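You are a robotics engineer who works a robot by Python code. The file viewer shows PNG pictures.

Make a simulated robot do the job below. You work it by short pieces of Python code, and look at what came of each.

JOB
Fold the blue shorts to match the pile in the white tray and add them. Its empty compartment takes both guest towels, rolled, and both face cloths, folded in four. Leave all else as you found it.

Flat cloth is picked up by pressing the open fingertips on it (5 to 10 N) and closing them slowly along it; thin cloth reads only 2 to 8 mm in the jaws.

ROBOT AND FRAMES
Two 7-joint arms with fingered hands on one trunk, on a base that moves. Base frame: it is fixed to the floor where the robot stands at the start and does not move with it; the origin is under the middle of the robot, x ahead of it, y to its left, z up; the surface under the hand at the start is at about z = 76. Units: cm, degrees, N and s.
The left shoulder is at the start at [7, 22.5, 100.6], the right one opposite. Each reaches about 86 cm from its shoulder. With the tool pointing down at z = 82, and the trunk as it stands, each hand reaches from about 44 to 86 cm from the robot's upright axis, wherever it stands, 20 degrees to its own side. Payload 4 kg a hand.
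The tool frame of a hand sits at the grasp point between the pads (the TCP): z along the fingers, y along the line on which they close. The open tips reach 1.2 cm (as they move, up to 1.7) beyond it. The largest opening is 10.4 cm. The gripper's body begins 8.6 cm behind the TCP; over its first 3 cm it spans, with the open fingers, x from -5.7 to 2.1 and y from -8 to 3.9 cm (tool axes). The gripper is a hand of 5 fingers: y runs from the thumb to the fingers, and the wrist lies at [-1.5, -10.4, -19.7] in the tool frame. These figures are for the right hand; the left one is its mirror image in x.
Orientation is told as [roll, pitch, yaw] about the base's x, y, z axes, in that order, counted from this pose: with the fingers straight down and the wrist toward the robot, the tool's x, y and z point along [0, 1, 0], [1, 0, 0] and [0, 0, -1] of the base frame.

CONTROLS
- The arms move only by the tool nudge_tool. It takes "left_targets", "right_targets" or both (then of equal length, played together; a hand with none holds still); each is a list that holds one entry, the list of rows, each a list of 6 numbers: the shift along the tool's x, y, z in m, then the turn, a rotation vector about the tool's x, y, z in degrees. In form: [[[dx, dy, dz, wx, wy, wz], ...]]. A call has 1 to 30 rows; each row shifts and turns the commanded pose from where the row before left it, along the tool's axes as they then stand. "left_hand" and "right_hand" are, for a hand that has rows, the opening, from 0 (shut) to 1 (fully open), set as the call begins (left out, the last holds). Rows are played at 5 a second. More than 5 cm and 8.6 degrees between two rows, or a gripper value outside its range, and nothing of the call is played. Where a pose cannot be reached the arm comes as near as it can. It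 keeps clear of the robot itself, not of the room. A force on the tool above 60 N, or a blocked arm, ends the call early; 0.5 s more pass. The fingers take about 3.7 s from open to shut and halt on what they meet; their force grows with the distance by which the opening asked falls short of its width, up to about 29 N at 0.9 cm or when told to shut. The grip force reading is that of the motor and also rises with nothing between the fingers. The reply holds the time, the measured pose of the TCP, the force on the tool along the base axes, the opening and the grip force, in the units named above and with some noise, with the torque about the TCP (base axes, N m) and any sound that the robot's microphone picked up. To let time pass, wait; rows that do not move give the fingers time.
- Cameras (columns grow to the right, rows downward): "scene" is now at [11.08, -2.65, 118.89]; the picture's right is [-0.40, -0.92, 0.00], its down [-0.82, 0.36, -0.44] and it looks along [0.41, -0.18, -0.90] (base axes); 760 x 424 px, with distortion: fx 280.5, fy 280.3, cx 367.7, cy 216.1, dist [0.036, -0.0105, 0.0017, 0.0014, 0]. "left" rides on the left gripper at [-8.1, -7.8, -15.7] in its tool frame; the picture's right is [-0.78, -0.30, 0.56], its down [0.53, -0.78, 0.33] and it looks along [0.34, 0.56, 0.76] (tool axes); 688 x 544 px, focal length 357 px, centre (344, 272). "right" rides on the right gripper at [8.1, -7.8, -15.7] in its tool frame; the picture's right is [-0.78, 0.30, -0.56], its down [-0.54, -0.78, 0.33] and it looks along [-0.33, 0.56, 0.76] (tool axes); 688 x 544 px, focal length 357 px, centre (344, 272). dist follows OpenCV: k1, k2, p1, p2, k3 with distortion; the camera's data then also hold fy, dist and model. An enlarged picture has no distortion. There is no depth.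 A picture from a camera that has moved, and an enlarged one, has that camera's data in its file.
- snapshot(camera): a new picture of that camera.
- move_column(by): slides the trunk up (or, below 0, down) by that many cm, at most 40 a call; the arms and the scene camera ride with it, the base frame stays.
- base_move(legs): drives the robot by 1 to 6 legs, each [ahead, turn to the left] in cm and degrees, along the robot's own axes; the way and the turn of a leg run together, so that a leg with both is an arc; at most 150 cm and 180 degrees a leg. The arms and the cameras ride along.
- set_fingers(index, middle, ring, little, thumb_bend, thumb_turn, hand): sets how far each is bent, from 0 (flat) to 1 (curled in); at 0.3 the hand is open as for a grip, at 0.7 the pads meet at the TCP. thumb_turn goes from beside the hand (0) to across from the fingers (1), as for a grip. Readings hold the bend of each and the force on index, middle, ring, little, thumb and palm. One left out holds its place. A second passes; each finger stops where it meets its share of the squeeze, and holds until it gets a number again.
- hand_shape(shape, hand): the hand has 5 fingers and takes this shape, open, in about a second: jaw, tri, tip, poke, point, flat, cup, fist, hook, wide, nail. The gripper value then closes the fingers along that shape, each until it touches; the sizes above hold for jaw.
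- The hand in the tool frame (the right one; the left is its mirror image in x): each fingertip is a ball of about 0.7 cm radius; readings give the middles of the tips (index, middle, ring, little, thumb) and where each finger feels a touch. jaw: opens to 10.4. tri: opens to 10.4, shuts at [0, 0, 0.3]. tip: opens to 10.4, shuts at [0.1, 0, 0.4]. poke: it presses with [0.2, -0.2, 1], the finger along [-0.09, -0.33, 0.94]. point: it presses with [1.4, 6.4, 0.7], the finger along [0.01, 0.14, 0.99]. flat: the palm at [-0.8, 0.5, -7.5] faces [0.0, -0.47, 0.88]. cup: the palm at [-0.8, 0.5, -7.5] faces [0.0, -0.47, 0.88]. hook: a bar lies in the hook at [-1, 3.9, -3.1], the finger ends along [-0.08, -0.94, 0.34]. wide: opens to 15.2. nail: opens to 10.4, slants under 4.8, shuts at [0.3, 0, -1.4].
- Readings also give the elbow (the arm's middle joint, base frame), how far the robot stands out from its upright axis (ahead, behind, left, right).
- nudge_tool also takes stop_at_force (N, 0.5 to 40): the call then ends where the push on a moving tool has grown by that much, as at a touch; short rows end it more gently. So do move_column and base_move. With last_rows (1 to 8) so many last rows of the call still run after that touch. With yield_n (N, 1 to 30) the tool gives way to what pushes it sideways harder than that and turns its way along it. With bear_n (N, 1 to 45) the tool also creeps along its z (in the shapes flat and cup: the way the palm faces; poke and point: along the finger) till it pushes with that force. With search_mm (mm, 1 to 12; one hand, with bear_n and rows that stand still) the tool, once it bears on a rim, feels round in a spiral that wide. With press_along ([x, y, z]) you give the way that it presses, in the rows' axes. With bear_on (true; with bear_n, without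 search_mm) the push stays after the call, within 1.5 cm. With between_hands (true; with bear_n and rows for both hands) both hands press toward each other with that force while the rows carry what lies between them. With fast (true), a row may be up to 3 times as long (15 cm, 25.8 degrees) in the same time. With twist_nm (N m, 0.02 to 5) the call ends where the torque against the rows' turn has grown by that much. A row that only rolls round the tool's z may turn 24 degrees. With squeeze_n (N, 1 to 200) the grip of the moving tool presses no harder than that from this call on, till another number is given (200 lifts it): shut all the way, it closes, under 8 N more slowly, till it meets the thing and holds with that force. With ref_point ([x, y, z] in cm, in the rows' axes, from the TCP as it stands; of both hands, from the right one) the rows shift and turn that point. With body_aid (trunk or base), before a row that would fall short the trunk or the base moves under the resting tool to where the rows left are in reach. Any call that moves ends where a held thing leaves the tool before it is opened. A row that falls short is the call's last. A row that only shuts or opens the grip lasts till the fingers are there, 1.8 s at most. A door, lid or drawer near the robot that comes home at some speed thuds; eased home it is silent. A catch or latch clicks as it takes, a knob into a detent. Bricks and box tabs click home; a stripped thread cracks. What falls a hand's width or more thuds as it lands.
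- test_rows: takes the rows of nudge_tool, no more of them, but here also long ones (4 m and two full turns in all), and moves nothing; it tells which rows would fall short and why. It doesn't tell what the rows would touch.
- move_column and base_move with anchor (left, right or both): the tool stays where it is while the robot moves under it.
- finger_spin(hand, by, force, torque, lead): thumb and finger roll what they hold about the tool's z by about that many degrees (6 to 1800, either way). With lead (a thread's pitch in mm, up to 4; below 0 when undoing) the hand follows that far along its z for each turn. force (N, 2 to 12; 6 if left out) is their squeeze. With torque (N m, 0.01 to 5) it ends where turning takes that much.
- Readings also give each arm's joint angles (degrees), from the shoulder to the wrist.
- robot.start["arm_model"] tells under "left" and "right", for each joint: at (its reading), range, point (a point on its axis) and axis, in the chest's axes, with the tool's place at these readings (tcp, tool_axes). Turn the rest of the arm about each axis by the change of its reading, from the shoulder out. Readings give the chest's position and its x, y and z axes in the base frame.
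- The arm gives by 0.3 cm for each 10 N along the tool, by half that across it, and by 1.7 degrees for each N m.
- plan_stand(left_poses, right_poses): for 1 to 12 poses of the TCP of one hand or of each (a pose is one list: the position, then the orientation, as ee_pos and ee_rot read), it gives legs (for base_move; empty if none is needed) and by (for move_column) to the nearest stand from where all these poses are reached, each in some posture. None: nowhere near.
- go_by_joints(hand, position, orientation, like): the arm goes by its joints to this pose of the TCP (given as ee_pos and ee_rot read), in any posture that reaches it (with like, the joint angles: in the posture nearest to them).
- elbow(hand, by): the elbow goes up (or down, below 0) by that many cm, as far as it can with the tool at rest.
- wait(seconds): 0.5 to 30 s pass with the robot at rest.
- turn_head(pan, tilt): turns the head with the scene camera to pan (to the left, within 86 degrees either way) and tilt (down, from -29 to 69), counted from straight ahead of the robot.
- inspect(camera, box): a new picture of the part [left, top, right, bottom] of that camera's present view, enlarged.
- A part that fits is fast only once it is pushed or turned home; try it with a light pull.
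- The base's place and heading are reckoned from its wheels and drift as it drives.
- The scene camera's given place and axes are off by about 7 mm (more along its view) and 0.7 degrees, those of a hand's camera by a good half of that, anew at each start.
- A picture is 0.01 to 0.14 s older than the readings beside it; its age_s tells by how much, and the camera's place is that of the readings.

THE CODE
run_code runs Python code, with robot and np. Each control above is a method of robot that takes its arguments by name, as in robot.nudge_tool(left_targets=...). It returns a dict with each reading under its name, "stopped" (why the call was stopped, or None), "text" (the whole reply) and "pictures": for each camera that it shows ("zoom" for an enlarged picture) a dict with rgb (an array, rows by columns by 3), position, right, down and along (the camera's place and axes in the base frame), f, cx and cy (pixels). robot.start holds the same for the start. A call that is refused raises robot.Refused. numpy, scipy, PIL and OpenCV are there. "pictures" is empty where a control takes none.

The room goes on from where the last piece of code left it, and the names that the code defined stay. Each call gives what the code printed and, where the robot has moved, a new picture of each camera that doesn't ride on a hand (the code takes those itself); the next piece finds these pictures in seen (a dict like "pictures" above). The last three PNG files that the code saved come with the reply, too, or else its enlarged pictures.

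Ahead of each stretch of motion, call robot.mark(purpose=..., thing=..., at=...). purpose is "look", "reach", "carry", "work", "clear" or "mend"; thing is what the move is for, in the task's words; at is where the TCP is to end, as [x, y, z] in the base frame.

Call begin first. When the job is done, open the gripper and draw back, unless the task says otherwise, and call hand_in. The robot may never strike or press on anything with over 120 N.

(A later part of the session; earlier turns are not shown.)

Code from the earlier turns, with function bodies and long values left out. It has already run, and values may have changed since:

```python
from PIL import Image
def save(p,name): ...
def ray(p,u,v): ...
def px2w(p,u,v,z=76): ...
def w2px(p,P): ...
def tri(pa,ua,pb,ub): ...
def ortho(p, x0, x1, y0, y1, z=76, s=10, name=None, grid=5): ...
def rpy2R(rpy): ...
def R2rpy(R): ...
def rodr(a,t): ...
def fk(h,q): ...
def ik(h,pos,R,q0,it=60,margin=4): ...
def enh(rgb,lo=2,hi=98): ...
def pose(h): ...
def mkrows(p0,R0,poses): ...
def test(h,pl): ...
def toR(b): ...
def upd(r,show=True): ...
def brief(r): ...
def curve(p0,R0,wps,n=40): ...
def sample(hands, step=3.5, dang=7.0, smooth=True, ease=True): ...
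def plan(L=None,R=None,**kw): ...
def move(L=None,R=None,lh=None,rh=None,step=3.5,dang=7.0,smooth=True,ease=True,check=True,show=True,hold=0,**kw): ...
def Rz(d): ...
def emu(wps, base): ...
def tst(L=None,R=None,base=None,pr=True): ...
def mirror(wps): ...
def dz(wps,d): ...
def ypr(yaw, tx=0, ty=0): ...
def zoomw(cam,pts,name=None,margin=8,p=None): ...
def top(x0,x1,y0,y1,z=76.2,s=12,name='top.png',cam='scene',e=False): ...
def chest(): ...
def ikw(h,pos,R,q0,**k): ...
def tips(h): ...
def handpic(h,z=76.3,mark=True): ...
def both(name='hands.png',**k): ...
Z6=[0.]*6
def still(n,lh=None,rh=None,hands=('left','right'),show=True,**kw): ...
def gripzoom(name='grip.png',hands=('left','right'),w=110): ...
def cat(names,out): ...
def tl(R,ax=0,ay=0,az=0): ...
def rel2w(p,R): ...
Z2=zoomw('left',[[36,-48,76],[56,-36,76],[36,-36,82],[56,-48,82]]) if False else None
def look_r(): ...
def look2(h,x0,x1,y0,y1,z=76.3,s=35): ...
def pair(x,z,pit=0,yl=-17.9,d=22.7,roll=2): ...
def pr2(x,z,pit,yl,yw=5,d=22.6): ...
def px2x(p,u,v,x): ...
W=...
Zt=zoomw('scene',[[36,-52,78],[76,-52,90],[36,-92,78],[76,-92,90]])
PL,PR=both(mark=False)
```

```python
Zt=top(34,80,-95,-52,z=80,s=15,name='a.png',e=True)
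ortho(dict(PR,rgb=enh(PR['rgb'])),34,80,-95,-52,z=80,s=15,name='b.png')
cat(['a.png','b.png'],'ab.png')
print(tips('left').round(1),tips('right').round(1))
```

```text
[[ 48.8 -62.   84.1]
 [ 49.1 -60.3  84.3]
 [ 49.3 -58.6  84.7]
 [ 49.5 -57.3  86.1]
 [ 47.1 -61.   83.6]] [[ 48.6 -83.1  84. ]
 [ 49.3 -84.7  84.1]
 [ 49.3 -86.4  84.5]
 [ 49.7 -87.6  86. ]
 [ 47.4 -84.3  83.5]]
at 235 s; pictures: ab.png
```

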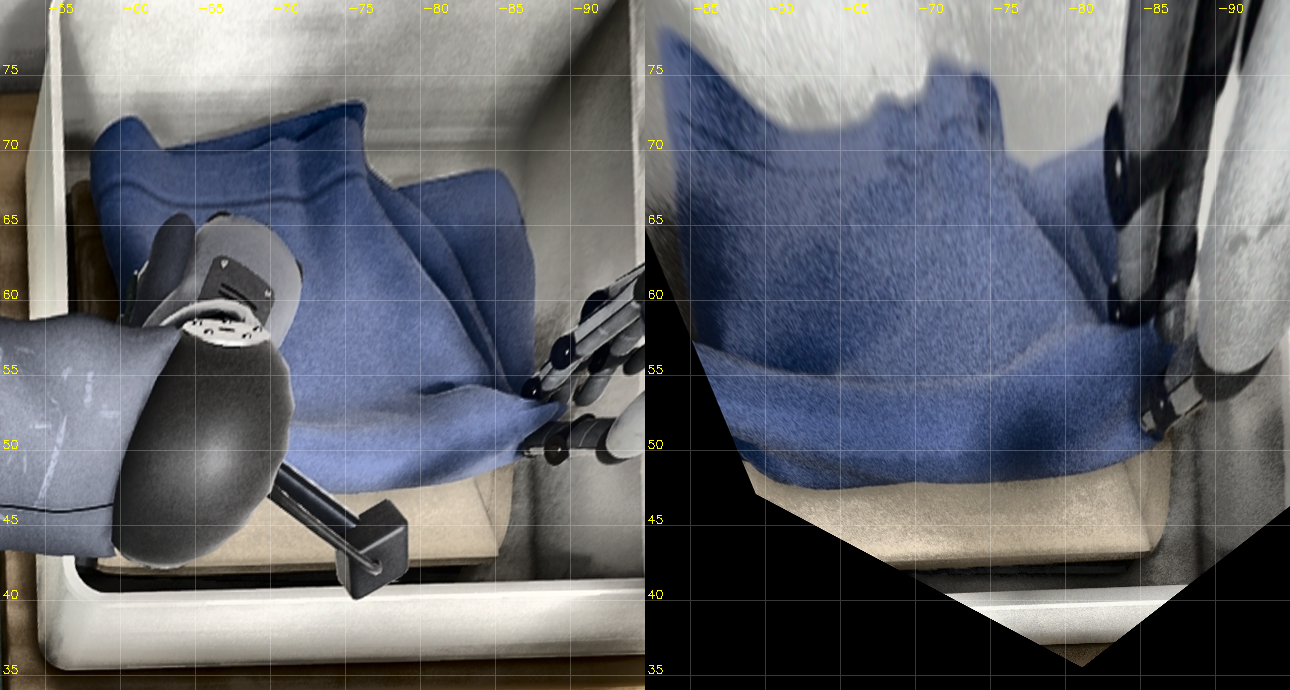

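```python
W=[pr2(46.3,83.5,-15,-61.2,25),pr2(44.8,82.8,-8,-61.3,25)]
r=move(L=[w[0] for w in W],R=[w[1] for w in W],step=1.0,dang=4)
robot.mark(purpose='clear',thing='blue shorts',at=[46,-72,92])
W=[pr2(44.9,83.1,-8,-61.3,25)]
r=move(L=[w[0] for w in W],R=[w[1] for w in W],lh=0.3,rh=0.3,step=0.3,hold=2,squeeze_n=200,show=False)
r=move(L=[([45.5,-61.3,88],ypr(-25,0,-8)),([48,-56,94],ypr(-25,0,-8)),([48,-35,96],ypr(-20,0,-5))],R=[([45.9,-83.9,88],ypr(25,0,-8)),([46,-84,94],ypr(20,0,-8)),([42,-76,100],ypr(10,0,-5))],step=3)
Zt=top(34,80,-95,-52,z=80,s=15,name='a.png',e=True)
PL,PR=both(mark=False)
Image.fromarray(Zt['rgb']).save('z.png')
```

```text
t 236.8 stopped: None base [-6.47, -41.97, 0.8] chest z 108.07
  L [44.94, -61.3, 82.78] [3.7, -7.4, -25.3] F [2.6, 0.4, 3.5] open 0.13 grip 11.0 [0.0, 0.0, 0.1, 0.1, 0.0, 0.0]
  R [45.31, -83.84, 82.83] [-3.7, -7.0, 25.1] F [2.6, -1.1, 0.1] open 0.2 grip 10.1 [0.0, 0.0, 0.0, 0.1, 0.1, 0.0]
  > left joints allow a turn about the tool's z of: [110.0, -40.0]
  > right joints allow a turn about the tool's z of: [160.0, -170.0]
t 241.7 stopped: None base [-6.47, -41.97, 0.8] chest z 108.19
  L [48.0, -34.93, 95.89] [1.4, -4.5, -20.1] F [0.2, -1.6, 2.9] open 3.25 grip 0.0 [0.0, 0.1, 0.1, 0.0, 0.0, 0.0]
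  R [41.96, -75.98, 99.97] [-1.0, -5.0, 10.0] F [1.6, -0.6, 0.1] open 3.1 grip 0.1 [0.0, 0.0, 0.0, 0.0, 0.1, 0.1]
  > left joints allow a turn about the tool's z of: [200.0, -150.0]
  > right joints allow a turn about the tool's z of: [150.0, -190.0]
at 242 s; pictures: scene, a.png, hands.png, z.png
```

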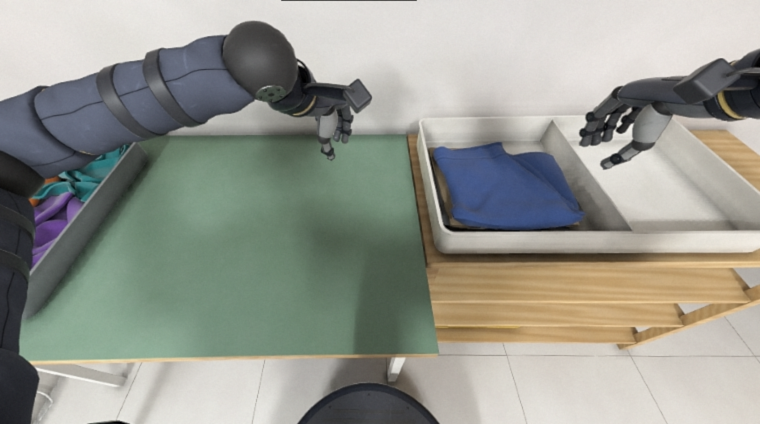

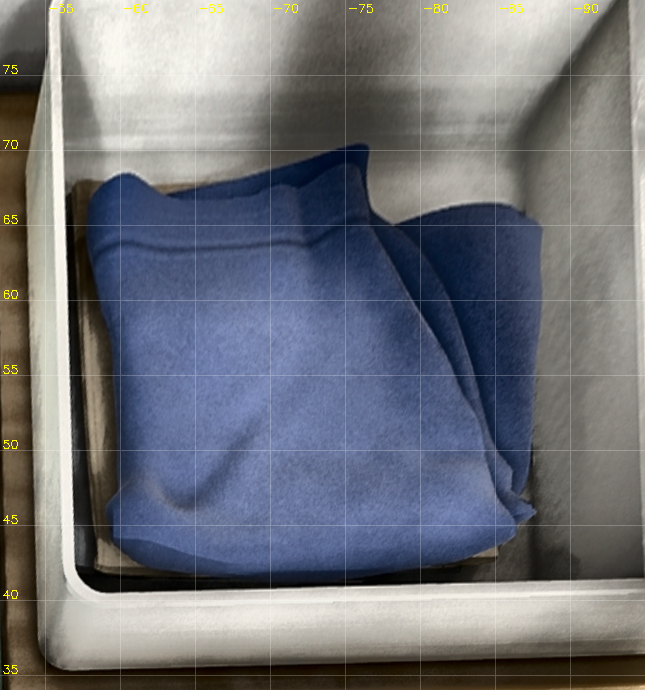

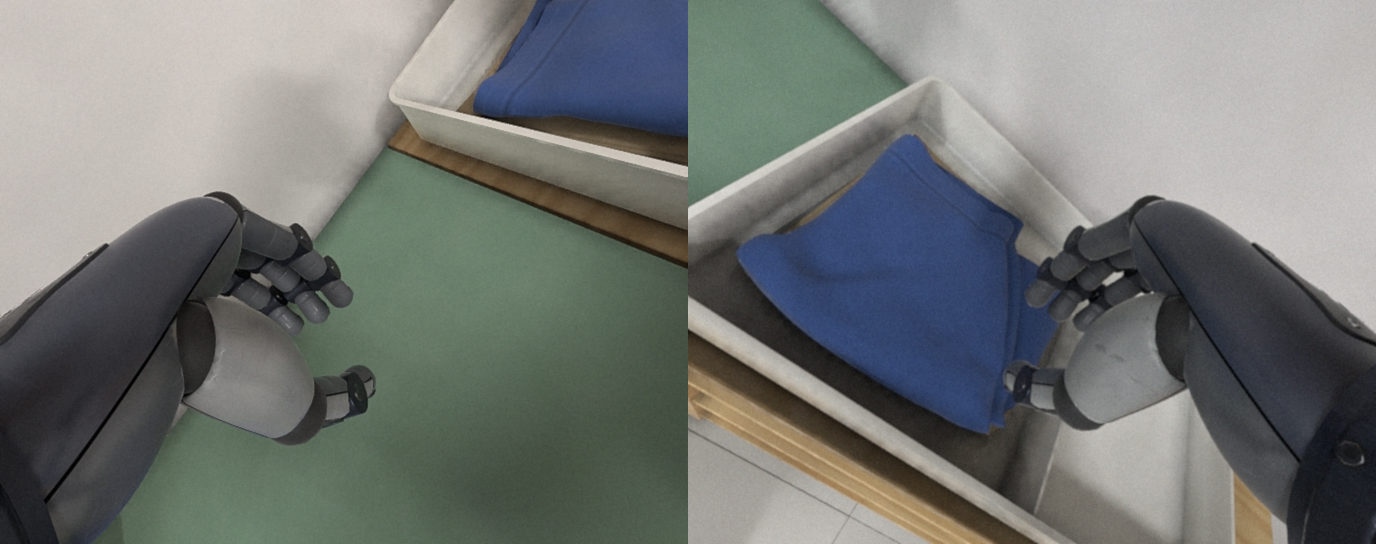

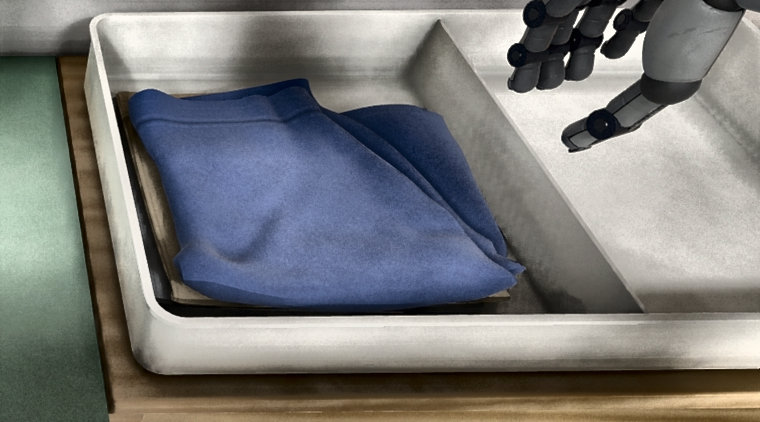

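```python
robot.mark(purpose='look',thing='guest towels in the grey bin',at=[48,-35,96])
r=upd(robot.turn_head(pan=38,tilt=45),False)
Zb=zoomw('scene',[[22,18,76],[70,18,76],[22,56,84],[70,56,84],[70,18,84],[22,18,84]]);Image.fromarray(Zb['rgb']).resize((1520,848),Image.BICUBIC).save('z.png')
```

```text
at 243 s; pictures: scene, z.png
```

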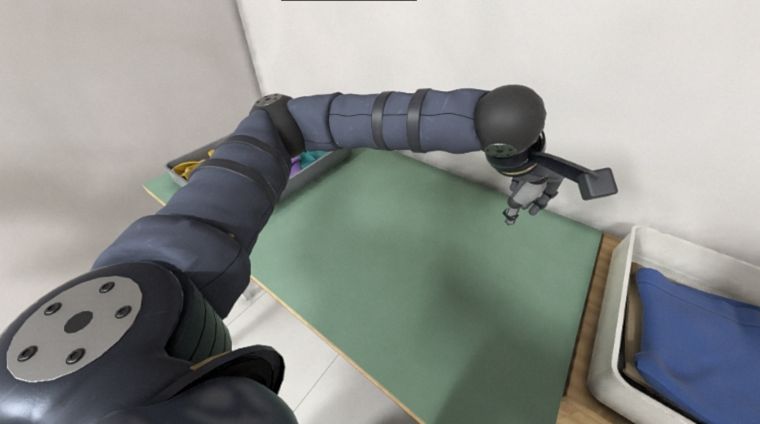

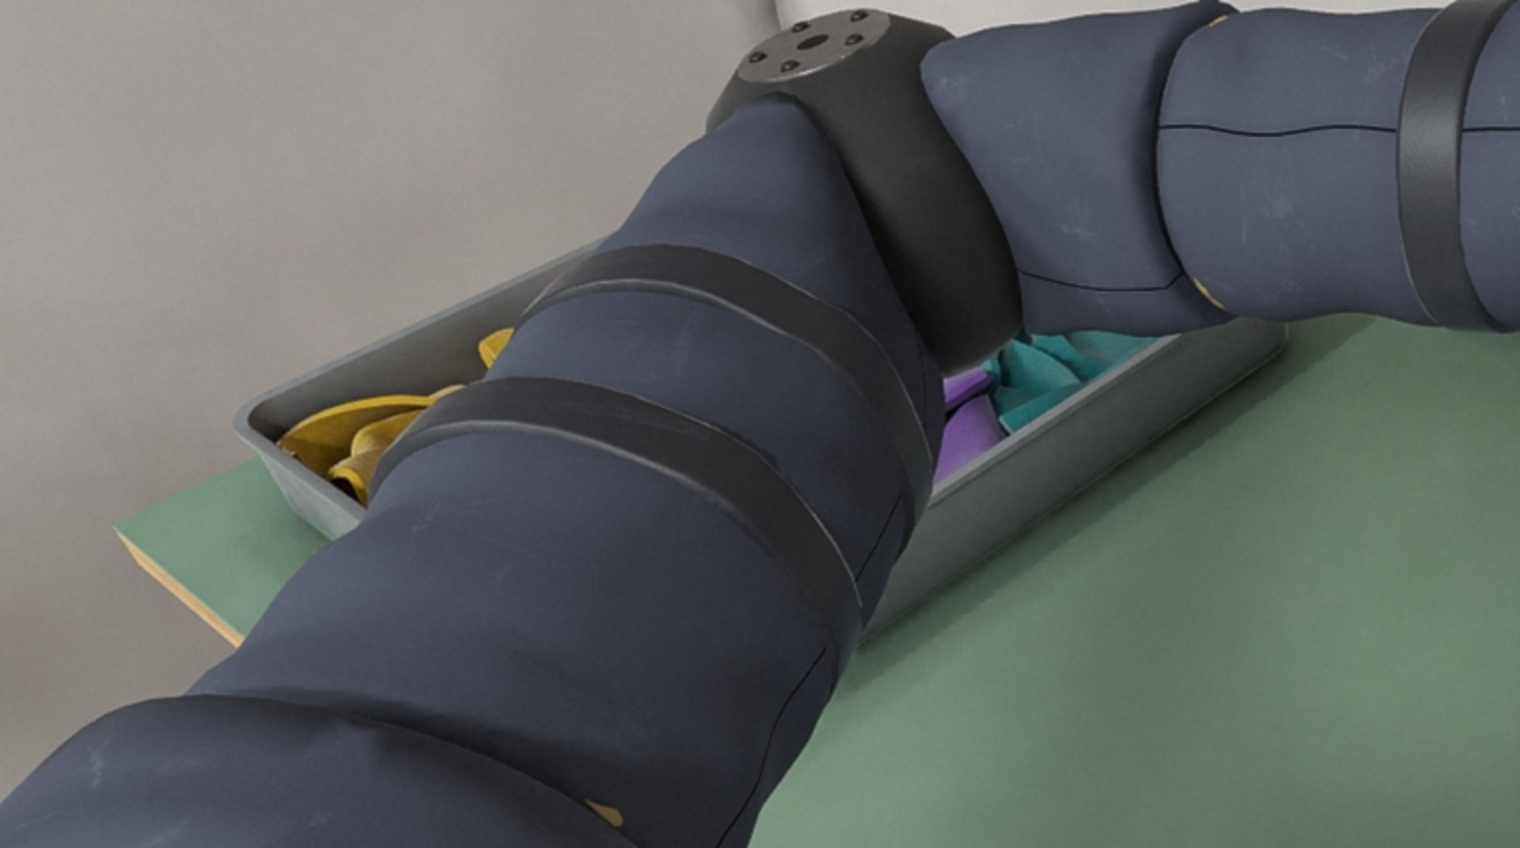

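```python
robot.mark(purpose='reach',thing='purple guest towel',at=[44,24,82])
r=move(L=[([50,-8,98],ypr(0,0,-5)),([43,24,96],ypr(25,10,-5))],R=[([44,-62,100],ypr(20)),([42,-50,100],ypr(30))],lh=0.45,step=4.5)
PL=robot.snapshot(camera='left')['pictures']['left'];save(PL,'L.png')
Zb=zoomw('scene',[[22,18,76],[70,18,76],[22,56,84],[70,56,84],[70,18,84],[22,18,84]]);Image.fromarray(Zb['rgb']).save('z.png')
ortho(PL,20,72,12,56,z=79,s=16,name='a.png');ortho(Z2,20,72,12,56,z=79,s=16,name='b.png');cat(['a.png','b.png'],'ab.png')
```

```text
t 247.3 stopped: None base [-6.47, -41.97, 0.8] chest z 108.15
  L [42.81, 23.94, 96.01] [7.0, -8.5, 25.1] F [2.0, 1.0, 2.6] open 4.61 grip 0.0 [0.0, 0.1, 0.1, 0.0, 0.0, 0.0]
  R [41.96, -49.99, 100.03] [0.1, -0.2, 30.2] F [0.3, -0.8, -0.5] open 3.1 grip 0.1 [0.1, 0.1, 0.0, 0.0, 0.0, 0.0]
  > left joints allow a turn about the tool's z of: [100.0, -150.0]
  > right joints allow a turn about the tool's z of: [160.0, -200.0]
Traceback (most recent call last):
  File "code86", line 6, in <module>
    ortho(PL,20,72,12,56,z=79,s=16,name='a.png');ortho(Z2,20,72,12,56,z=79,s=16,name='b.png');cat(['a.png','b.png'],'ab.png')
                                                 ~~~~~^^^^^^^^^^^^^^^^^^^^^^^^^^^^^^^^^^^^^^^
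  File "code2", line 29, in ortho
    uv=w2px(p,P).astype(np.float32)
       ~~~~^^^^^
  File "code2", line 13, in w2px
    P=np.asarray(P,float);q=P-np.array(p['position'])
                                       ~^^^^^^^^^^^^
TypeError: 'NoneType' object is not subscriptable
at 247 s; pictures: scene, L.png, z.png, a.png
```

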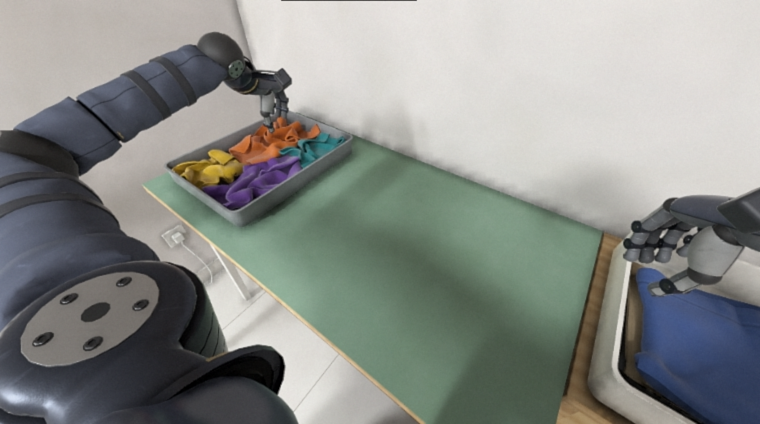

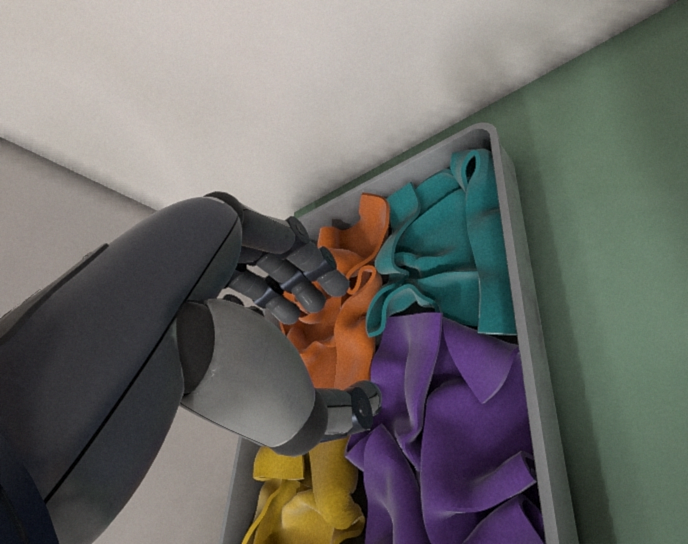

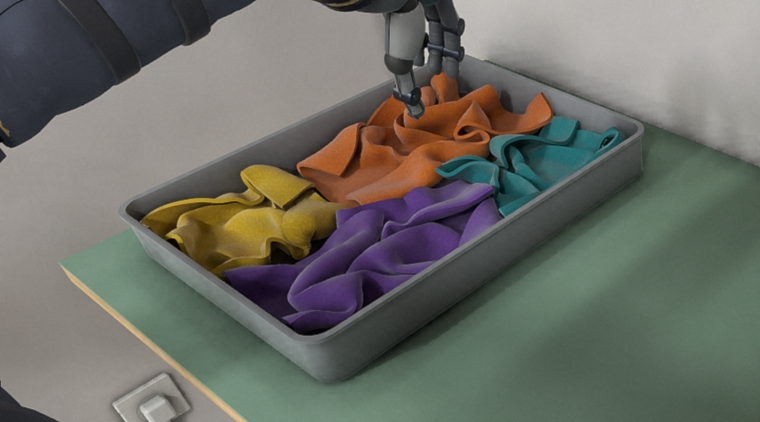

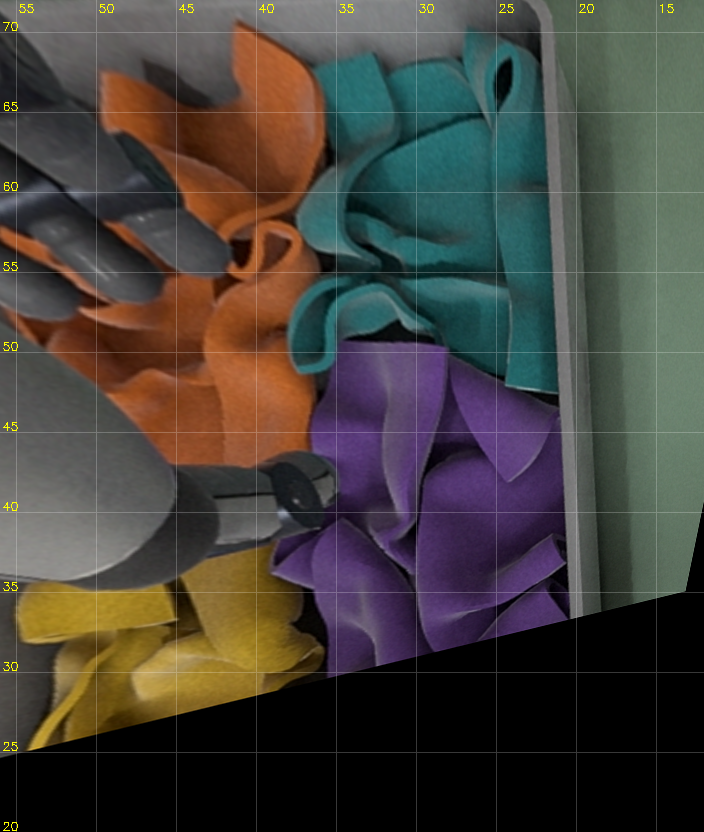

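```python
A=robot.inspect(camera='left',box=[340,290,560,544])['pictures']['zoom'];
B=zoomw('scene',[[35,19,78],[54,19,78],[35,38,80],[54,38,82],[35,19,83]],margin=2)
Image.fromarray(enh(A['rgb'])).save('a.png');Image.fromarray(enh(B['rgb'])).save('b.png');print(A['rgb'].shape,B['rgb'].shape)
```

```text
(544, 688, 3) (422, 760, 3)
at 247 s; pictures: a.png, b.png
```

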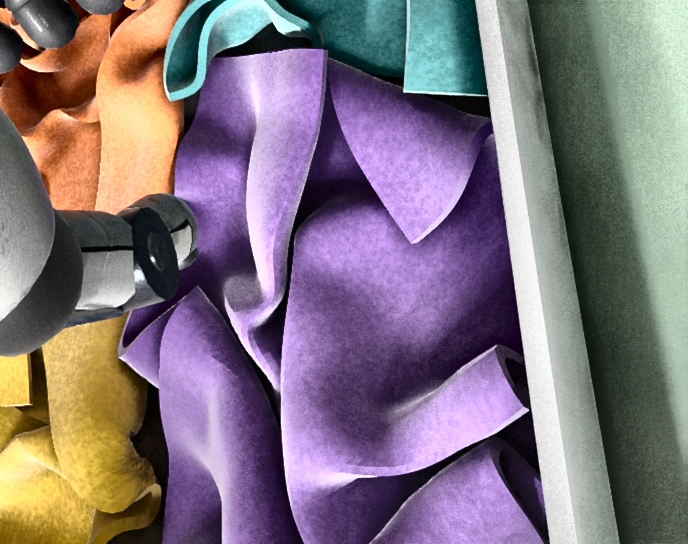

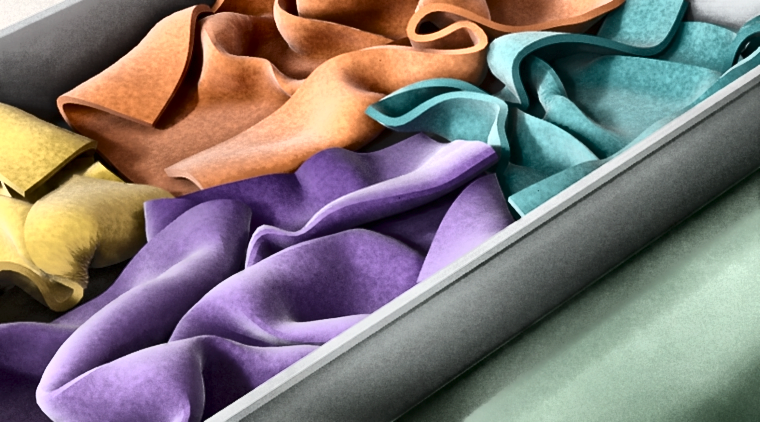

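```python
print(tri(A,(415,242),B,(421,285)))
print(tri(A,(330,62),B,(492,175)))
print(tri(A,(325,50),B,(492,146)))
print(tri(A,(406,92),B,(510,200)),'teal corner')
print(tri(A,(170,97),B,(367,112)),'teal loop')
print(tri(A,(228,310),B,(255,235)))
print(tri(A,(120,352),B,(145,203)))
for z in (78,79,80,81,82): print(z,px2w(A,415,242,z).round(1),w2px(B,px2w(A,415,242,z)).round(0),'rim',px2w(A,510,200,z+2).round(1),w2px(B,px2w(A,510,200,z+2)).round(0))
print(A['position'],B['position'])
```

```text
(array([42.34538551, 24.48696191, 77.72858442]), np.float64(0.761267360549909))
(array([50.14856212, 28.11646738, 78.18345459]), np.float64(0.60301639137092))
(array([49.83843084, 27.1042251 , 80.46649304]), np.float64(0.5173268998341212))
(array([47.83865859, 23.77991003, 79.80699672]), np.float64(0.6139372877448253)) teal corner
(array([49.09799867, 36.71315655, 79.12794138]), np.float64(1.0512375061505699)) teal loop
(array([39.03387947, 32.28438222, 79.09296553]), np.float64(0.8730536192472812))
(array([36.7109755 , 37.34680925, 80.11090903]), np.float64(1.024751611039516))
78 [42.  24.6 78. ] [404. 282.] rim [43.3 20.3 80. ] [479. 271.]
79 [41.9 24.2 79. ] [404. 270.] rim [43.1 20.  81. ] [477. 257.]
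80 [41.8 23.7 80. ] [403. 257.] rim [42.9 19.6 82. ] [474. 244.]
81 [41.7 23.3 81. ] [403. 244.] rim [42.8 19.3 83. ] [472. 230.]
82 [41.5 22.9 82. ] [402. 231.] rim [42.6 19.  84. ] [470. 215.]
[ 38.16  10.75 109.29] [  5.61 -36.27 128.98]
at 247 s; pictures: none, as the robot has not moved
```

```python
A0=A
RL=tl(ypr(70),0,0)
r=move(L=[([46,26,91],ypr(55,3,0)),([48,28.3,85.5],RL)],lh=0.5,step=3)
PL=robot.snapshot(camera='left')['pictures']['left'];save(PL,'L.png')
A=zoomw('left',[[40,20,78],[55,20,78],[40,37,80],[55,37,80]],margin=0);Image.fromarray(enh(A['rgb'])).save('a.png')
for P in ([49.8,27.1,80.5],[42.1,24.5,78],[39,32.3,79.1],[50.1,28.1,78.2]): print(w2px(A,P).round())
```

```text
t 249.4 stopped: None base [-6.47, -41.97, 0.8] chest z 108.18
  L [48.12, 28.31, 85.45] [-0.1, -0.1, 70.0] F [-0.6, 1.2, 3.9] open 5.08 grip 0.0 [0.0, 0.1, 0.0, 0.1, 0.1, 0.1]
  R [41.94, -49.98, 100.05] [0.1, -0.2, 30.2] F [0.5, -0.8, -0.5] open 3.1 grip 0.2 [0.1, 0.0, 0.0, 0.0, 0.1, 0.0]
  > left joints allow a turn about the tool's z of: [80.0, -50.0]
[327. 221.]
[269. 423.]
[113. 321.]
[337. 209.]
at 249 s; pictures: scene, L.png, a.png
```

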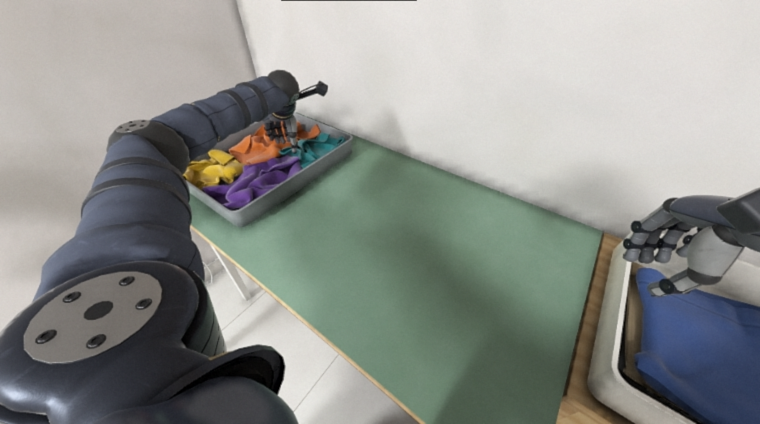

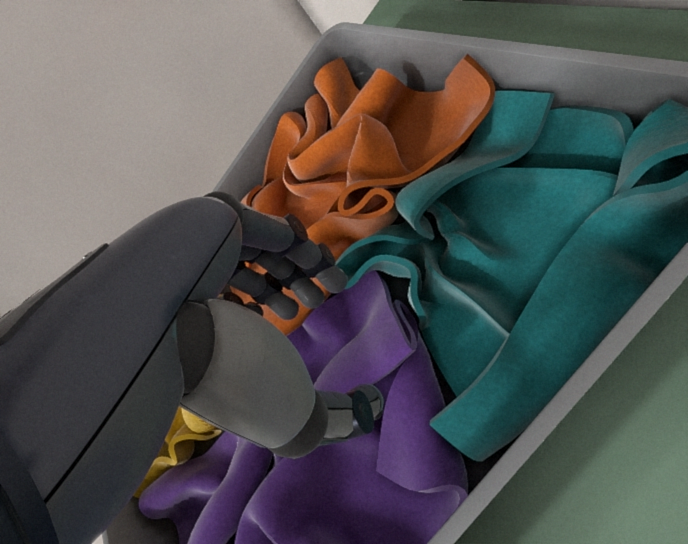

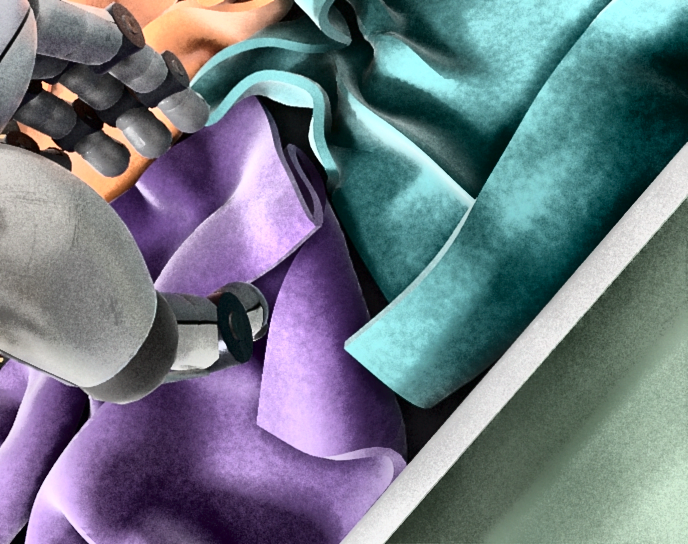

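```python
print('tip',tri(A0,(415,242),A,(259,424)))
print('flap right end',tri(A0,(488,122),A,(400,455)))
print('edge mid',tri(A0,(458,190),A,(335,460)))
print('S fold',tri(A0,(325,50),A,(320,225)))
print('teal corner',tri(A0,(406,92),A,(346,347)))
print('teal right',tri(A0,(484,95),A,(428,408)))
for uv in [(385,200),(355,140),(335,85)]:
    print(uv,[ (z,w2px(A,px2w(A0,*uv,z)).round(),px2w(A0,*uv,z).round(1)) for z in (77.5,78.5,79.5)])
```

```text
tip (array([41.96424645, 24.53826303, 78.40626368]), np.float64(0.16063742659009364))
flap right end (array([46.09990029, 20.58874244, 80.1432414 ]), np.float64(0.333217195438017))
edge mid (array([43.85641297, 22.02430445, 79.32531163]), np.float64(0.5679085639701729))
S fold (array([49.54047829, 27.12783901, 80.68688391]), np.float64(0.0014391186452681396))
teal corner (array([47.28501634, 23.55688479, 80.74347848]), np.float64(0.03738761250289147))
teal right (array([47.48296665, 21.05891211, 78.97175882]), np.float64(0.3300223190811342))
(385, 200) [(77.5, array([276., 360.]), array([43.7, 26.1, 77.5])), (78.5, array([269., 373.]), array([43.6, 25.6, 78.5])), (79.5, array([262., 388.]), array([43.4, 25.1, 79.5]))]
(355, 140) [(77.5, array([296., 289.]), array([46.3, 27.4, 77.5])), (78.5, array([290., 301.]), array([46.1, 26.9, 78.5])), (79.5, array([283., 315.]), array([45.8, 26.4, 79.5]))]
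(335, 85) [(77.5, array([322., 226.]), array([49. , 28.4, 77.5])), (78.5, array([316., 238.]), array([48.7, 27.9, 78.5])), (79.5, array([309., 250.]), array([48.3, 27.3, 79.5]))]
at 249 s; pictures: none, as the robot has not moved
```

```python
r=upd(robot.hand_shape(shape='tri',hand='left'),False);print(r['left_fingertips'],r['left_opening'])
RL=tl(ypr(2,-6,0),-12,0)
r=move(L=[([45,26,85.5],ypr(30,-3,-5)),([43.5,24.9,83],RL)],lh=0.45,step=2,dang=7,hold=2)
print(r['left_fingertips'],tips('left').round(1))
PL,im=handpic('left',z=78.7);Image.fromarray(im).save('L.png')
```

```text
[[-0.85, 5.81, 0.38], [0.87, 5.9, 0.38], [2.51, -0.72, -5.08], [3.76, -0.83, -5.73], [-0.02, -5.86, 0.24]] 9.61
t 253.5 stopped: None base [-6.47, -41.97, 0.8] chest z 108.17
  L [43.48, 24.88, 83.06] [-6.2, -11.8, 3.2] F [0.2, -2.5, 2.5] open 4.68 grip 0.0 [0.0, 0.1, 0.1, 0.0, 0.0, 0.0]
  R [41.94, -49.99, 100.04] [0.1, -0.2, 30.2] F [0.2, -0.8, -0.5] open 3.1 grip 0.0 [0.0, 0.0, 0.1, 0.0, 0.0, 0.0]
  > left joints allow a turn about the tool's z of: [40.0, -10.0]
[[-0.77, 3.12, 0.41], [0.9, 3.07, 0.43], [2.55, -0.69, -5.54], [3.55, -0.85, -6.25], [0.05, -3.11, 0.31]] [[46.6 24.2 83.4]
 [46.5 25.9 83.2]
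 [41.6 27.9 88. ]
 [41.2 29.  88.6]
 [40.5 24.7 82.1]]
at 254 s; pictures: scene, L.png
```

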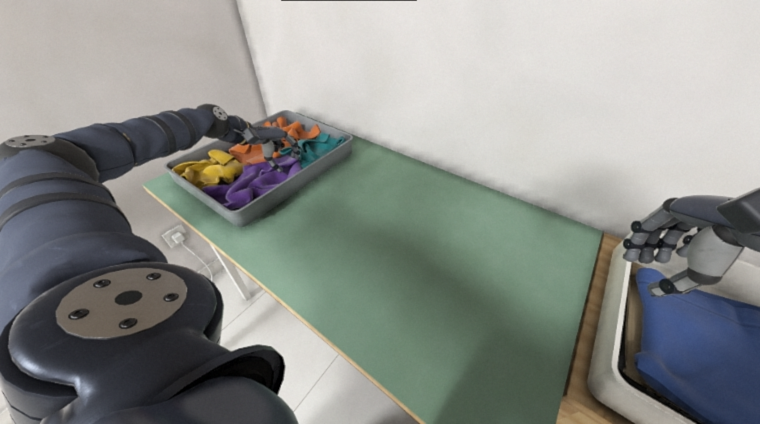

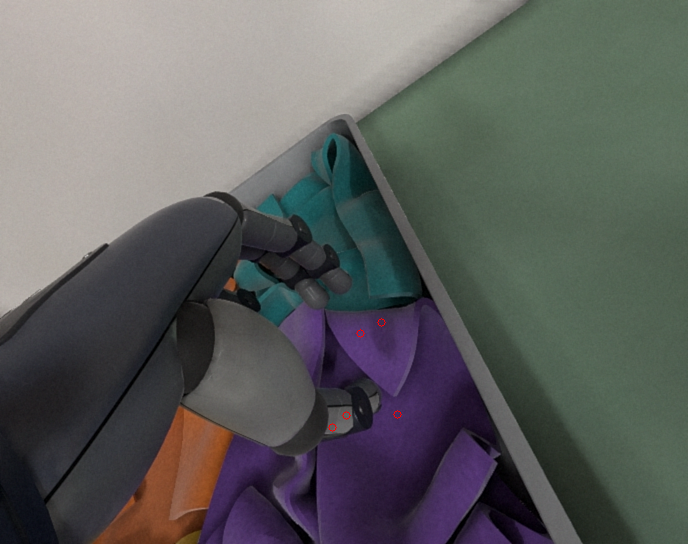

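```python
r=move(L=[([43.4,24.7,79.3],RL)],step=1.0,hold=1)
gripzoom('g1.png',hands=('left',),w=110)
n=6
r=upd(robot.nudge_tool(left_targets=[[[0,0.010/n,0.004/n,0,0,0]]*n+[Z6]],left_hand=0.15))
print(r['left_fingertips'])
gripzoom('g2.png',hands=('left',),w=110)
```

```text
t 254.9 stopped: None base [-6.47, -41.97, 0.8] chest z 108.17
  L [43.44, 24.73, 79.24] [-6.2, -11.8, 3.2] F [-0.3, -0.2, 3.8] open 4.68 grip 0.1 [0.1, 0.1, 0.0, 0.1, 0.1, 0.0]
  R [41.95, -49.98, 100.04] [0.1, -0.2, 30.2] F [0.2, -0.7, -0.5] open 3.1 grip 0.0 [0.1, 0.1, 0.1, 0.1, 0.1, 0.0]
  > left joints allow a turn about the tool's z of: [40.0, 0.0]
t 256.3 stopped: stopped in row 6 (left hand): the held thing left the tool; the commanded pose is now the measured one base [-6.47, -41.97, 0.8] chest z 108.17
  L [44.42, 24.71, 79.11] [-6.2, -11.8, 3.2] F [-0.4, -0.8, 2.8] open 1.46 grip 0.0 [0.0, 0.0, 0.1, 0.0, 0.0, 0.0]
  R [41.94, -49.98, 100.04] [0.1, -0.2, 30.2] F [0.3, -0.7, -0.5] open 3.1 grip 0.0 [0.1, 0.0, 0.1, 0.0, 0.0, 0.0]
  > left joints allow a turn about the tool's z of: [40.0, -10.0]
  > stopped in row 6 (left hand): the held thing left the tool; the commanded pose is now the measured one
[[-0.89, 1.34, 0.41], [0.74, 1.43, 0.27], [2.55, -0.69, -5.54], [3.59, -0.87, -6.22], [-0.14, -1.52, 0.34]]
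at 256 s; pictures: scene, g1.png, g2.png
```

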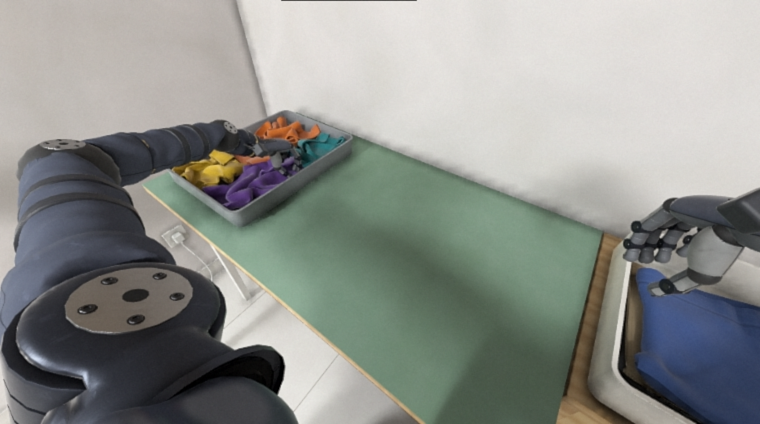

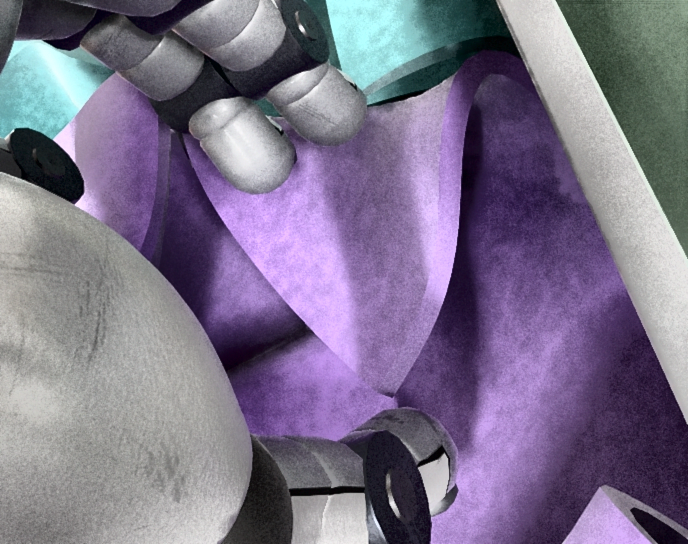

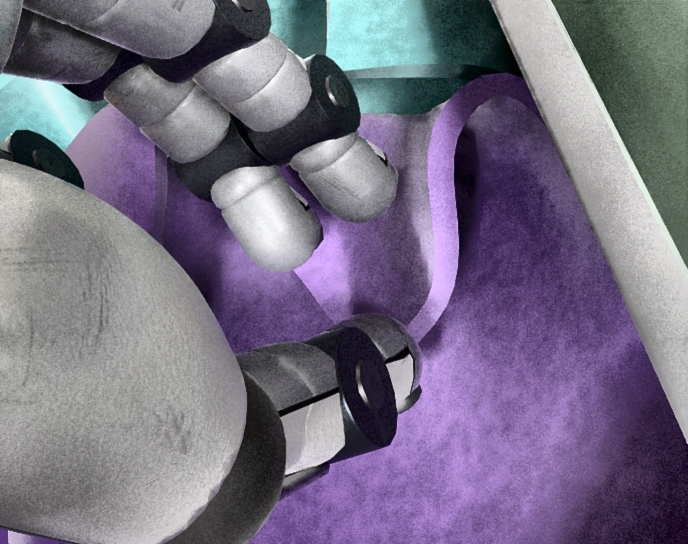

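```python
robot.mark(purpose='mend',thing='purple guest towel, corner',at=[45.5,24.7,78.3])
RL2=tl(ypr(2,-6,0),-20,0)
r=move(L=[([45.7,24.8,79.7],RL2)],lh=0.5,step=0.3,dang=2,hold=1,show=False)
print(tips('left').round(1)[[0,1,4]])
gripzoom('g1.png',hands=('left',),w=130)
RL3=tl(ypr(2,-4,0),3,0)
r=move(L=[([45.7,24.8,78.6],RL3)],step=0.4,dang=5,hold=1)
print(tips('left').round(1)[[0,1,4]])
gripzoom('g2.png',hands=('left',),w=130)
```

```text
[[49.  24.1 80.5]
 [49.  25.8 80.5]
 [42.7 24.6 78.3]]
t 260.0 stopped: None base [-6.47, -41.97, 0.8] chest z 108.18
  L [45.61, 24.74, 78.7] [-3.9, 2.9, 1.8] F [-0.1, -0.9, 3.3] open 5.16 grip 0.0 [0.0, 0.0, 0.1, 0.0, 0.0, 0.1]
  R [41.92, -50.01, 100.05] [0.1, -0.2, 30.2] F [0.4, -0.7, -0.6] open 3.1 grip 0.0 [0.1, 0.0, 0.1, 0.0, 0.0, 0.1]
  > left joints allow a turn about the tool's z of: [20.0, -120.0]
[[48.9 23.9 78.2]
 [48.9 25.8 78.1]
 [42.2 24.6 78.6]]
at 260 s; pictures: scene, g1.png, g2.png
```

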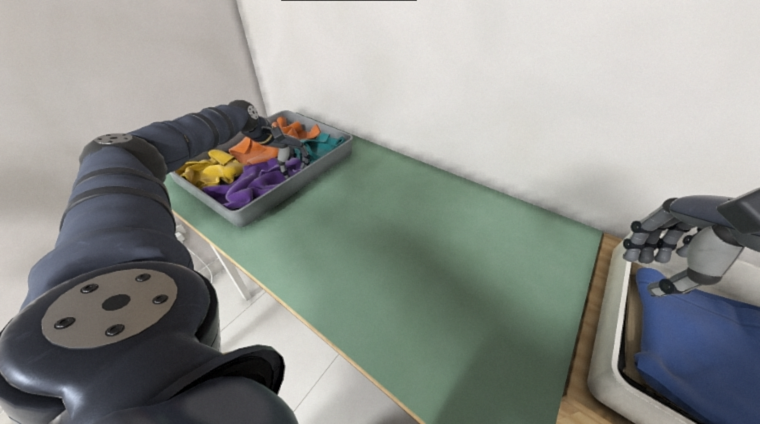

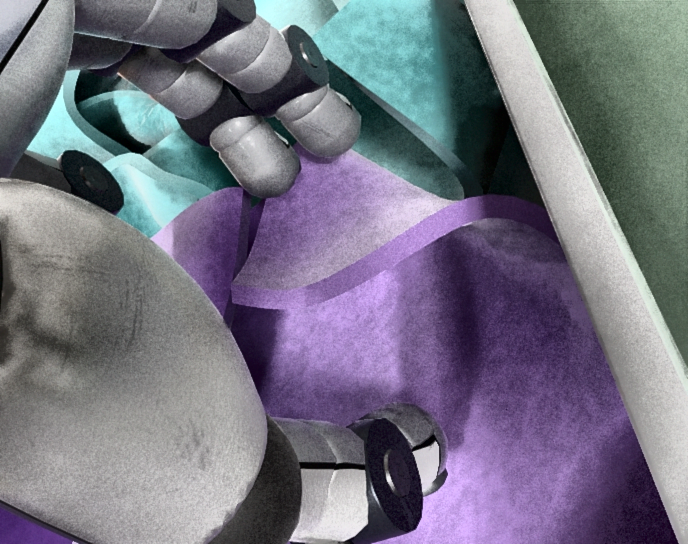

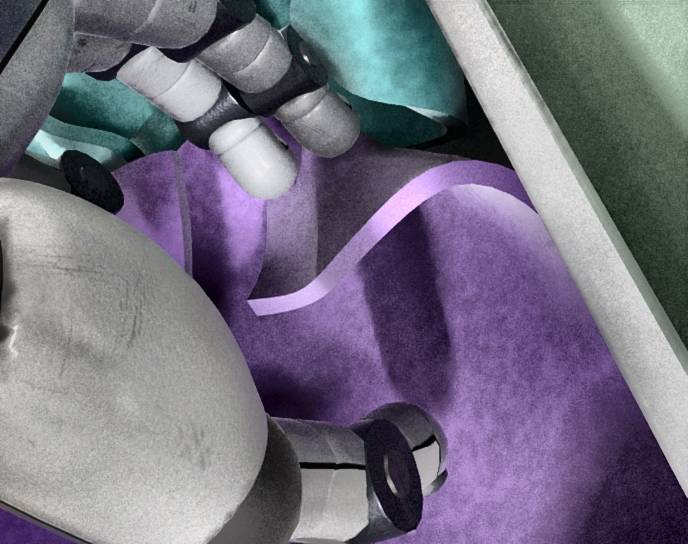

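```python
RL4=tl(ypr(2,-4,0),-10,0)
r=move(L=[([46.8,25,79.0],RL4)],lh=0.13,step=0.2,dang=2,hold=1)
print(tips('left').round(1)[[0,1,4]])
gripzoom('g1.png',hands=('left',),w=110)
r=still(3,hands=('left',),lh=0,squeeze_n=9)
print(r['left_fingertips'])
gripzoom('g2.png',hands=('left',),w=110)
```

```text
t 262.3 stopped: None base [-6.47, -41.97, 0.8] chest z 108.17
  L [46.78, 25.05, 78.87] [-4.1, -9.3, 2.6] F [-0.9, -1.2, 3.9] open 0.76 grip 0.9 [0.0, 0.1, 0.0, 0.0, 0.0, 0.1]
  R [41.94, -49.99, 100.04] [0.1, -0.2, 30.2] F [0.0, -0.9, -0.5] open 3.1 grip 0.0 [0.0, 0.1, 0.0, 0.0, 0.0, 0.0]
  > left joints allow a turn about the tool's z of: [30.0, -10.0]
[[47.9 24.3 78.7]
 [47.5 26.  78.7]
 [45.8 25.  78.5]]
t 263.5 stopped: None base [-6.47, -41.97, 0.8] chest z 108.17
  L [46.78, 25.05, 78.88] [-4.1, -9.3, 2.6] F [-0.9, -1.4, 4.0] open 0.6 grip 8.7 [0.1, 0.1, 0.0, 0.0, 0.0, 0.0]
  R [41.94, -49.99, 100.04] [0.1, -0.2, 30.2] F [0.0, -0.9, -0.6] open 3.1 grip 0.2 [0.0, 0.0, 0.0, 0.0, 0.0, 0.0]
  > left joints allow a turn about the tool's z of: [30.0, -10.0]
[[-0.81, 0.79, 0.33], [0.92, 0.7, 0.32], [2.57, -0.49, -6.54], [3.69, -0.5, -6.91], [-0.06, -0.87, 0.13]]
at 264 s; pictures: scene, g1.png, g2.png
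```

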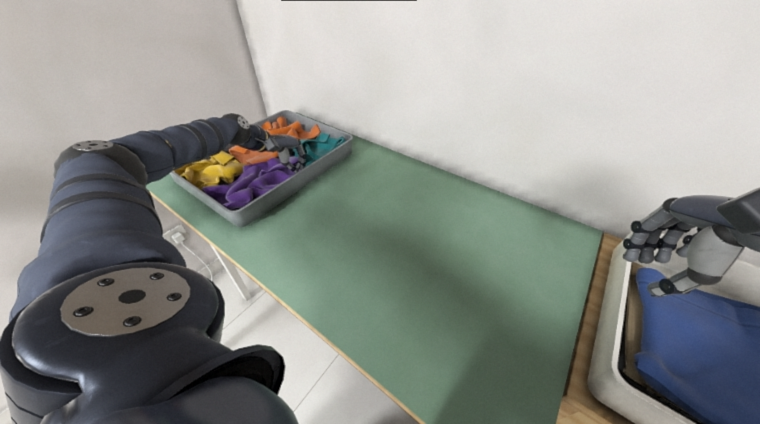

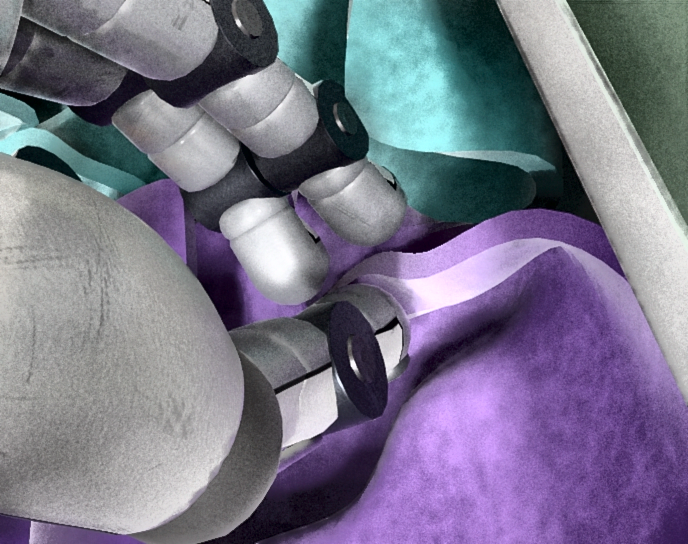

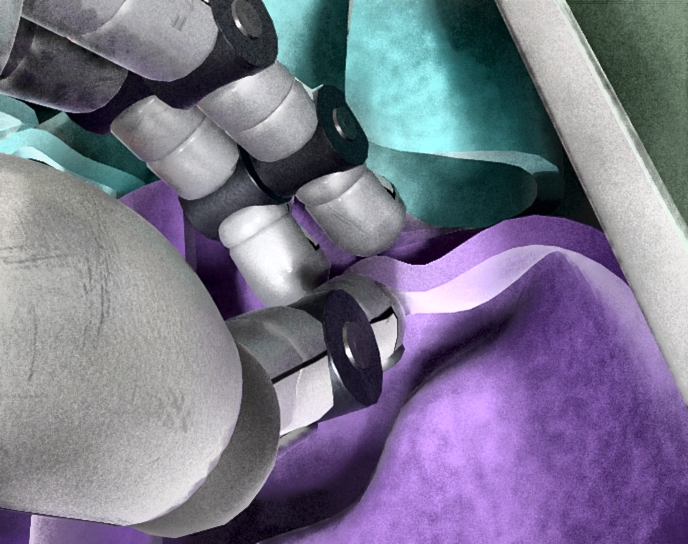

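```python
robot.mark(purpose='carry',thing='purple guest towel',at=[48,-18,125])
r=move(L=[([46.3,25,84],RL4)],step=1.3)
print(r['left_fingertips'])
gripzoom('g2.png',hands=('left',),w=150)
```

```text
t 264.8 stopped: None base [-6.47, -41.97, 0.8] chest z 108.17
  L [46.31, 24.99, 83.96] [-4.2, -10.0, 2.6] F [-0.9, -0.5, 2.5] open 0.6 grip 8.8 [0.1, 0.0, 0.0, 0.0, 0.0, 0.0]
  R [41.94, -49.99, 100.04] [0.1, -0.2, 30.2] F [0.0, -1.0, -0.5] open 3.1 grip 0.0 [0.0, 0.1, 0.0, 0.0, 0.0, 0.0]
  > left joints allow a turn about the tool's z of: [40.0, -10.0]
[[-0.81, 0.79, 0.33], [0.92, 0.7, 0.32], [2.57, -0.49, -6.54], [3.69, -0.5, -6.91], [-0.06, -0.87, 0.13]]
at 265 s; pictures: scene, g2.png
```

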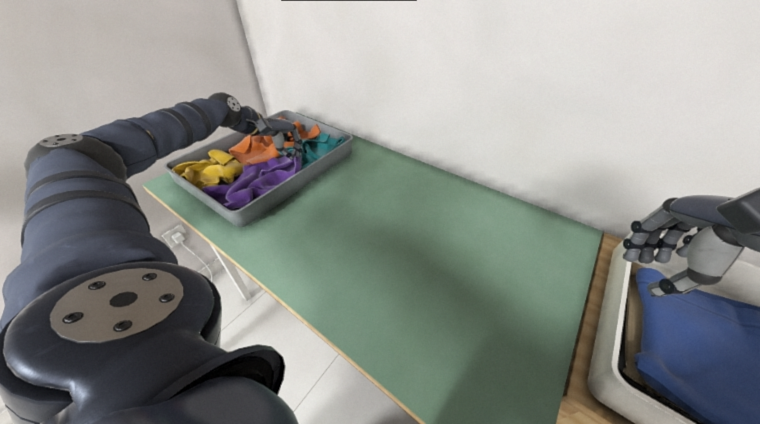

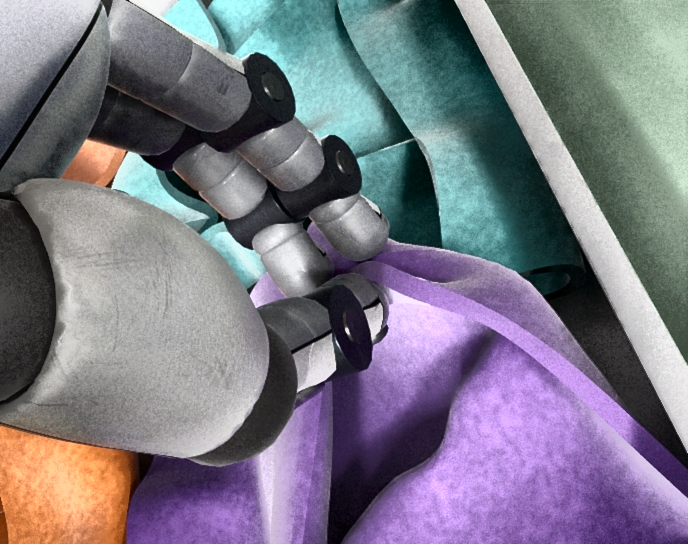

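```python
r=move(L=[([44,26,95],ypr(10,0,-15)),([42,26,112],ypr(20,5,-30))],step=2.5)
print(r['left_fingertips'])
PL=robot.snapshot(camera='left')['pictures']['left'];save(PL,'L.png')
```

```text
t 268.0 stopped: None base [-6.47, -41.97, 0.8] chest z 108.16
  L [42.01, 25.92, 112.02] [-6.5, -29.6, 23.3] F [-0.9, -1.8, 1.6] open 0.55 grip 9.0 [0.1, 0.0, 0.1, 0.0, 0.0, 0.0]
  R [41.95, -49.97, 100.04] [0.1, -0.2, 30.2] F [-0.6, -0.9, -0.4] open 3.1 grip 0.1 [0.2, 0.0, 0.1, 0.0, 0.0, 0.0]
  > left joints allow a turn about the tool's z of: [80.0, -100.0]
[[-0.81, 0.79, 0.33], [0.88, 0.34, 0.24], [2.57, -0.49, -6.54], [3.69, -0.5, -6.91], [0.01, -0.51, 0.01]]
at 269 s; pictures: scene, L.png
```

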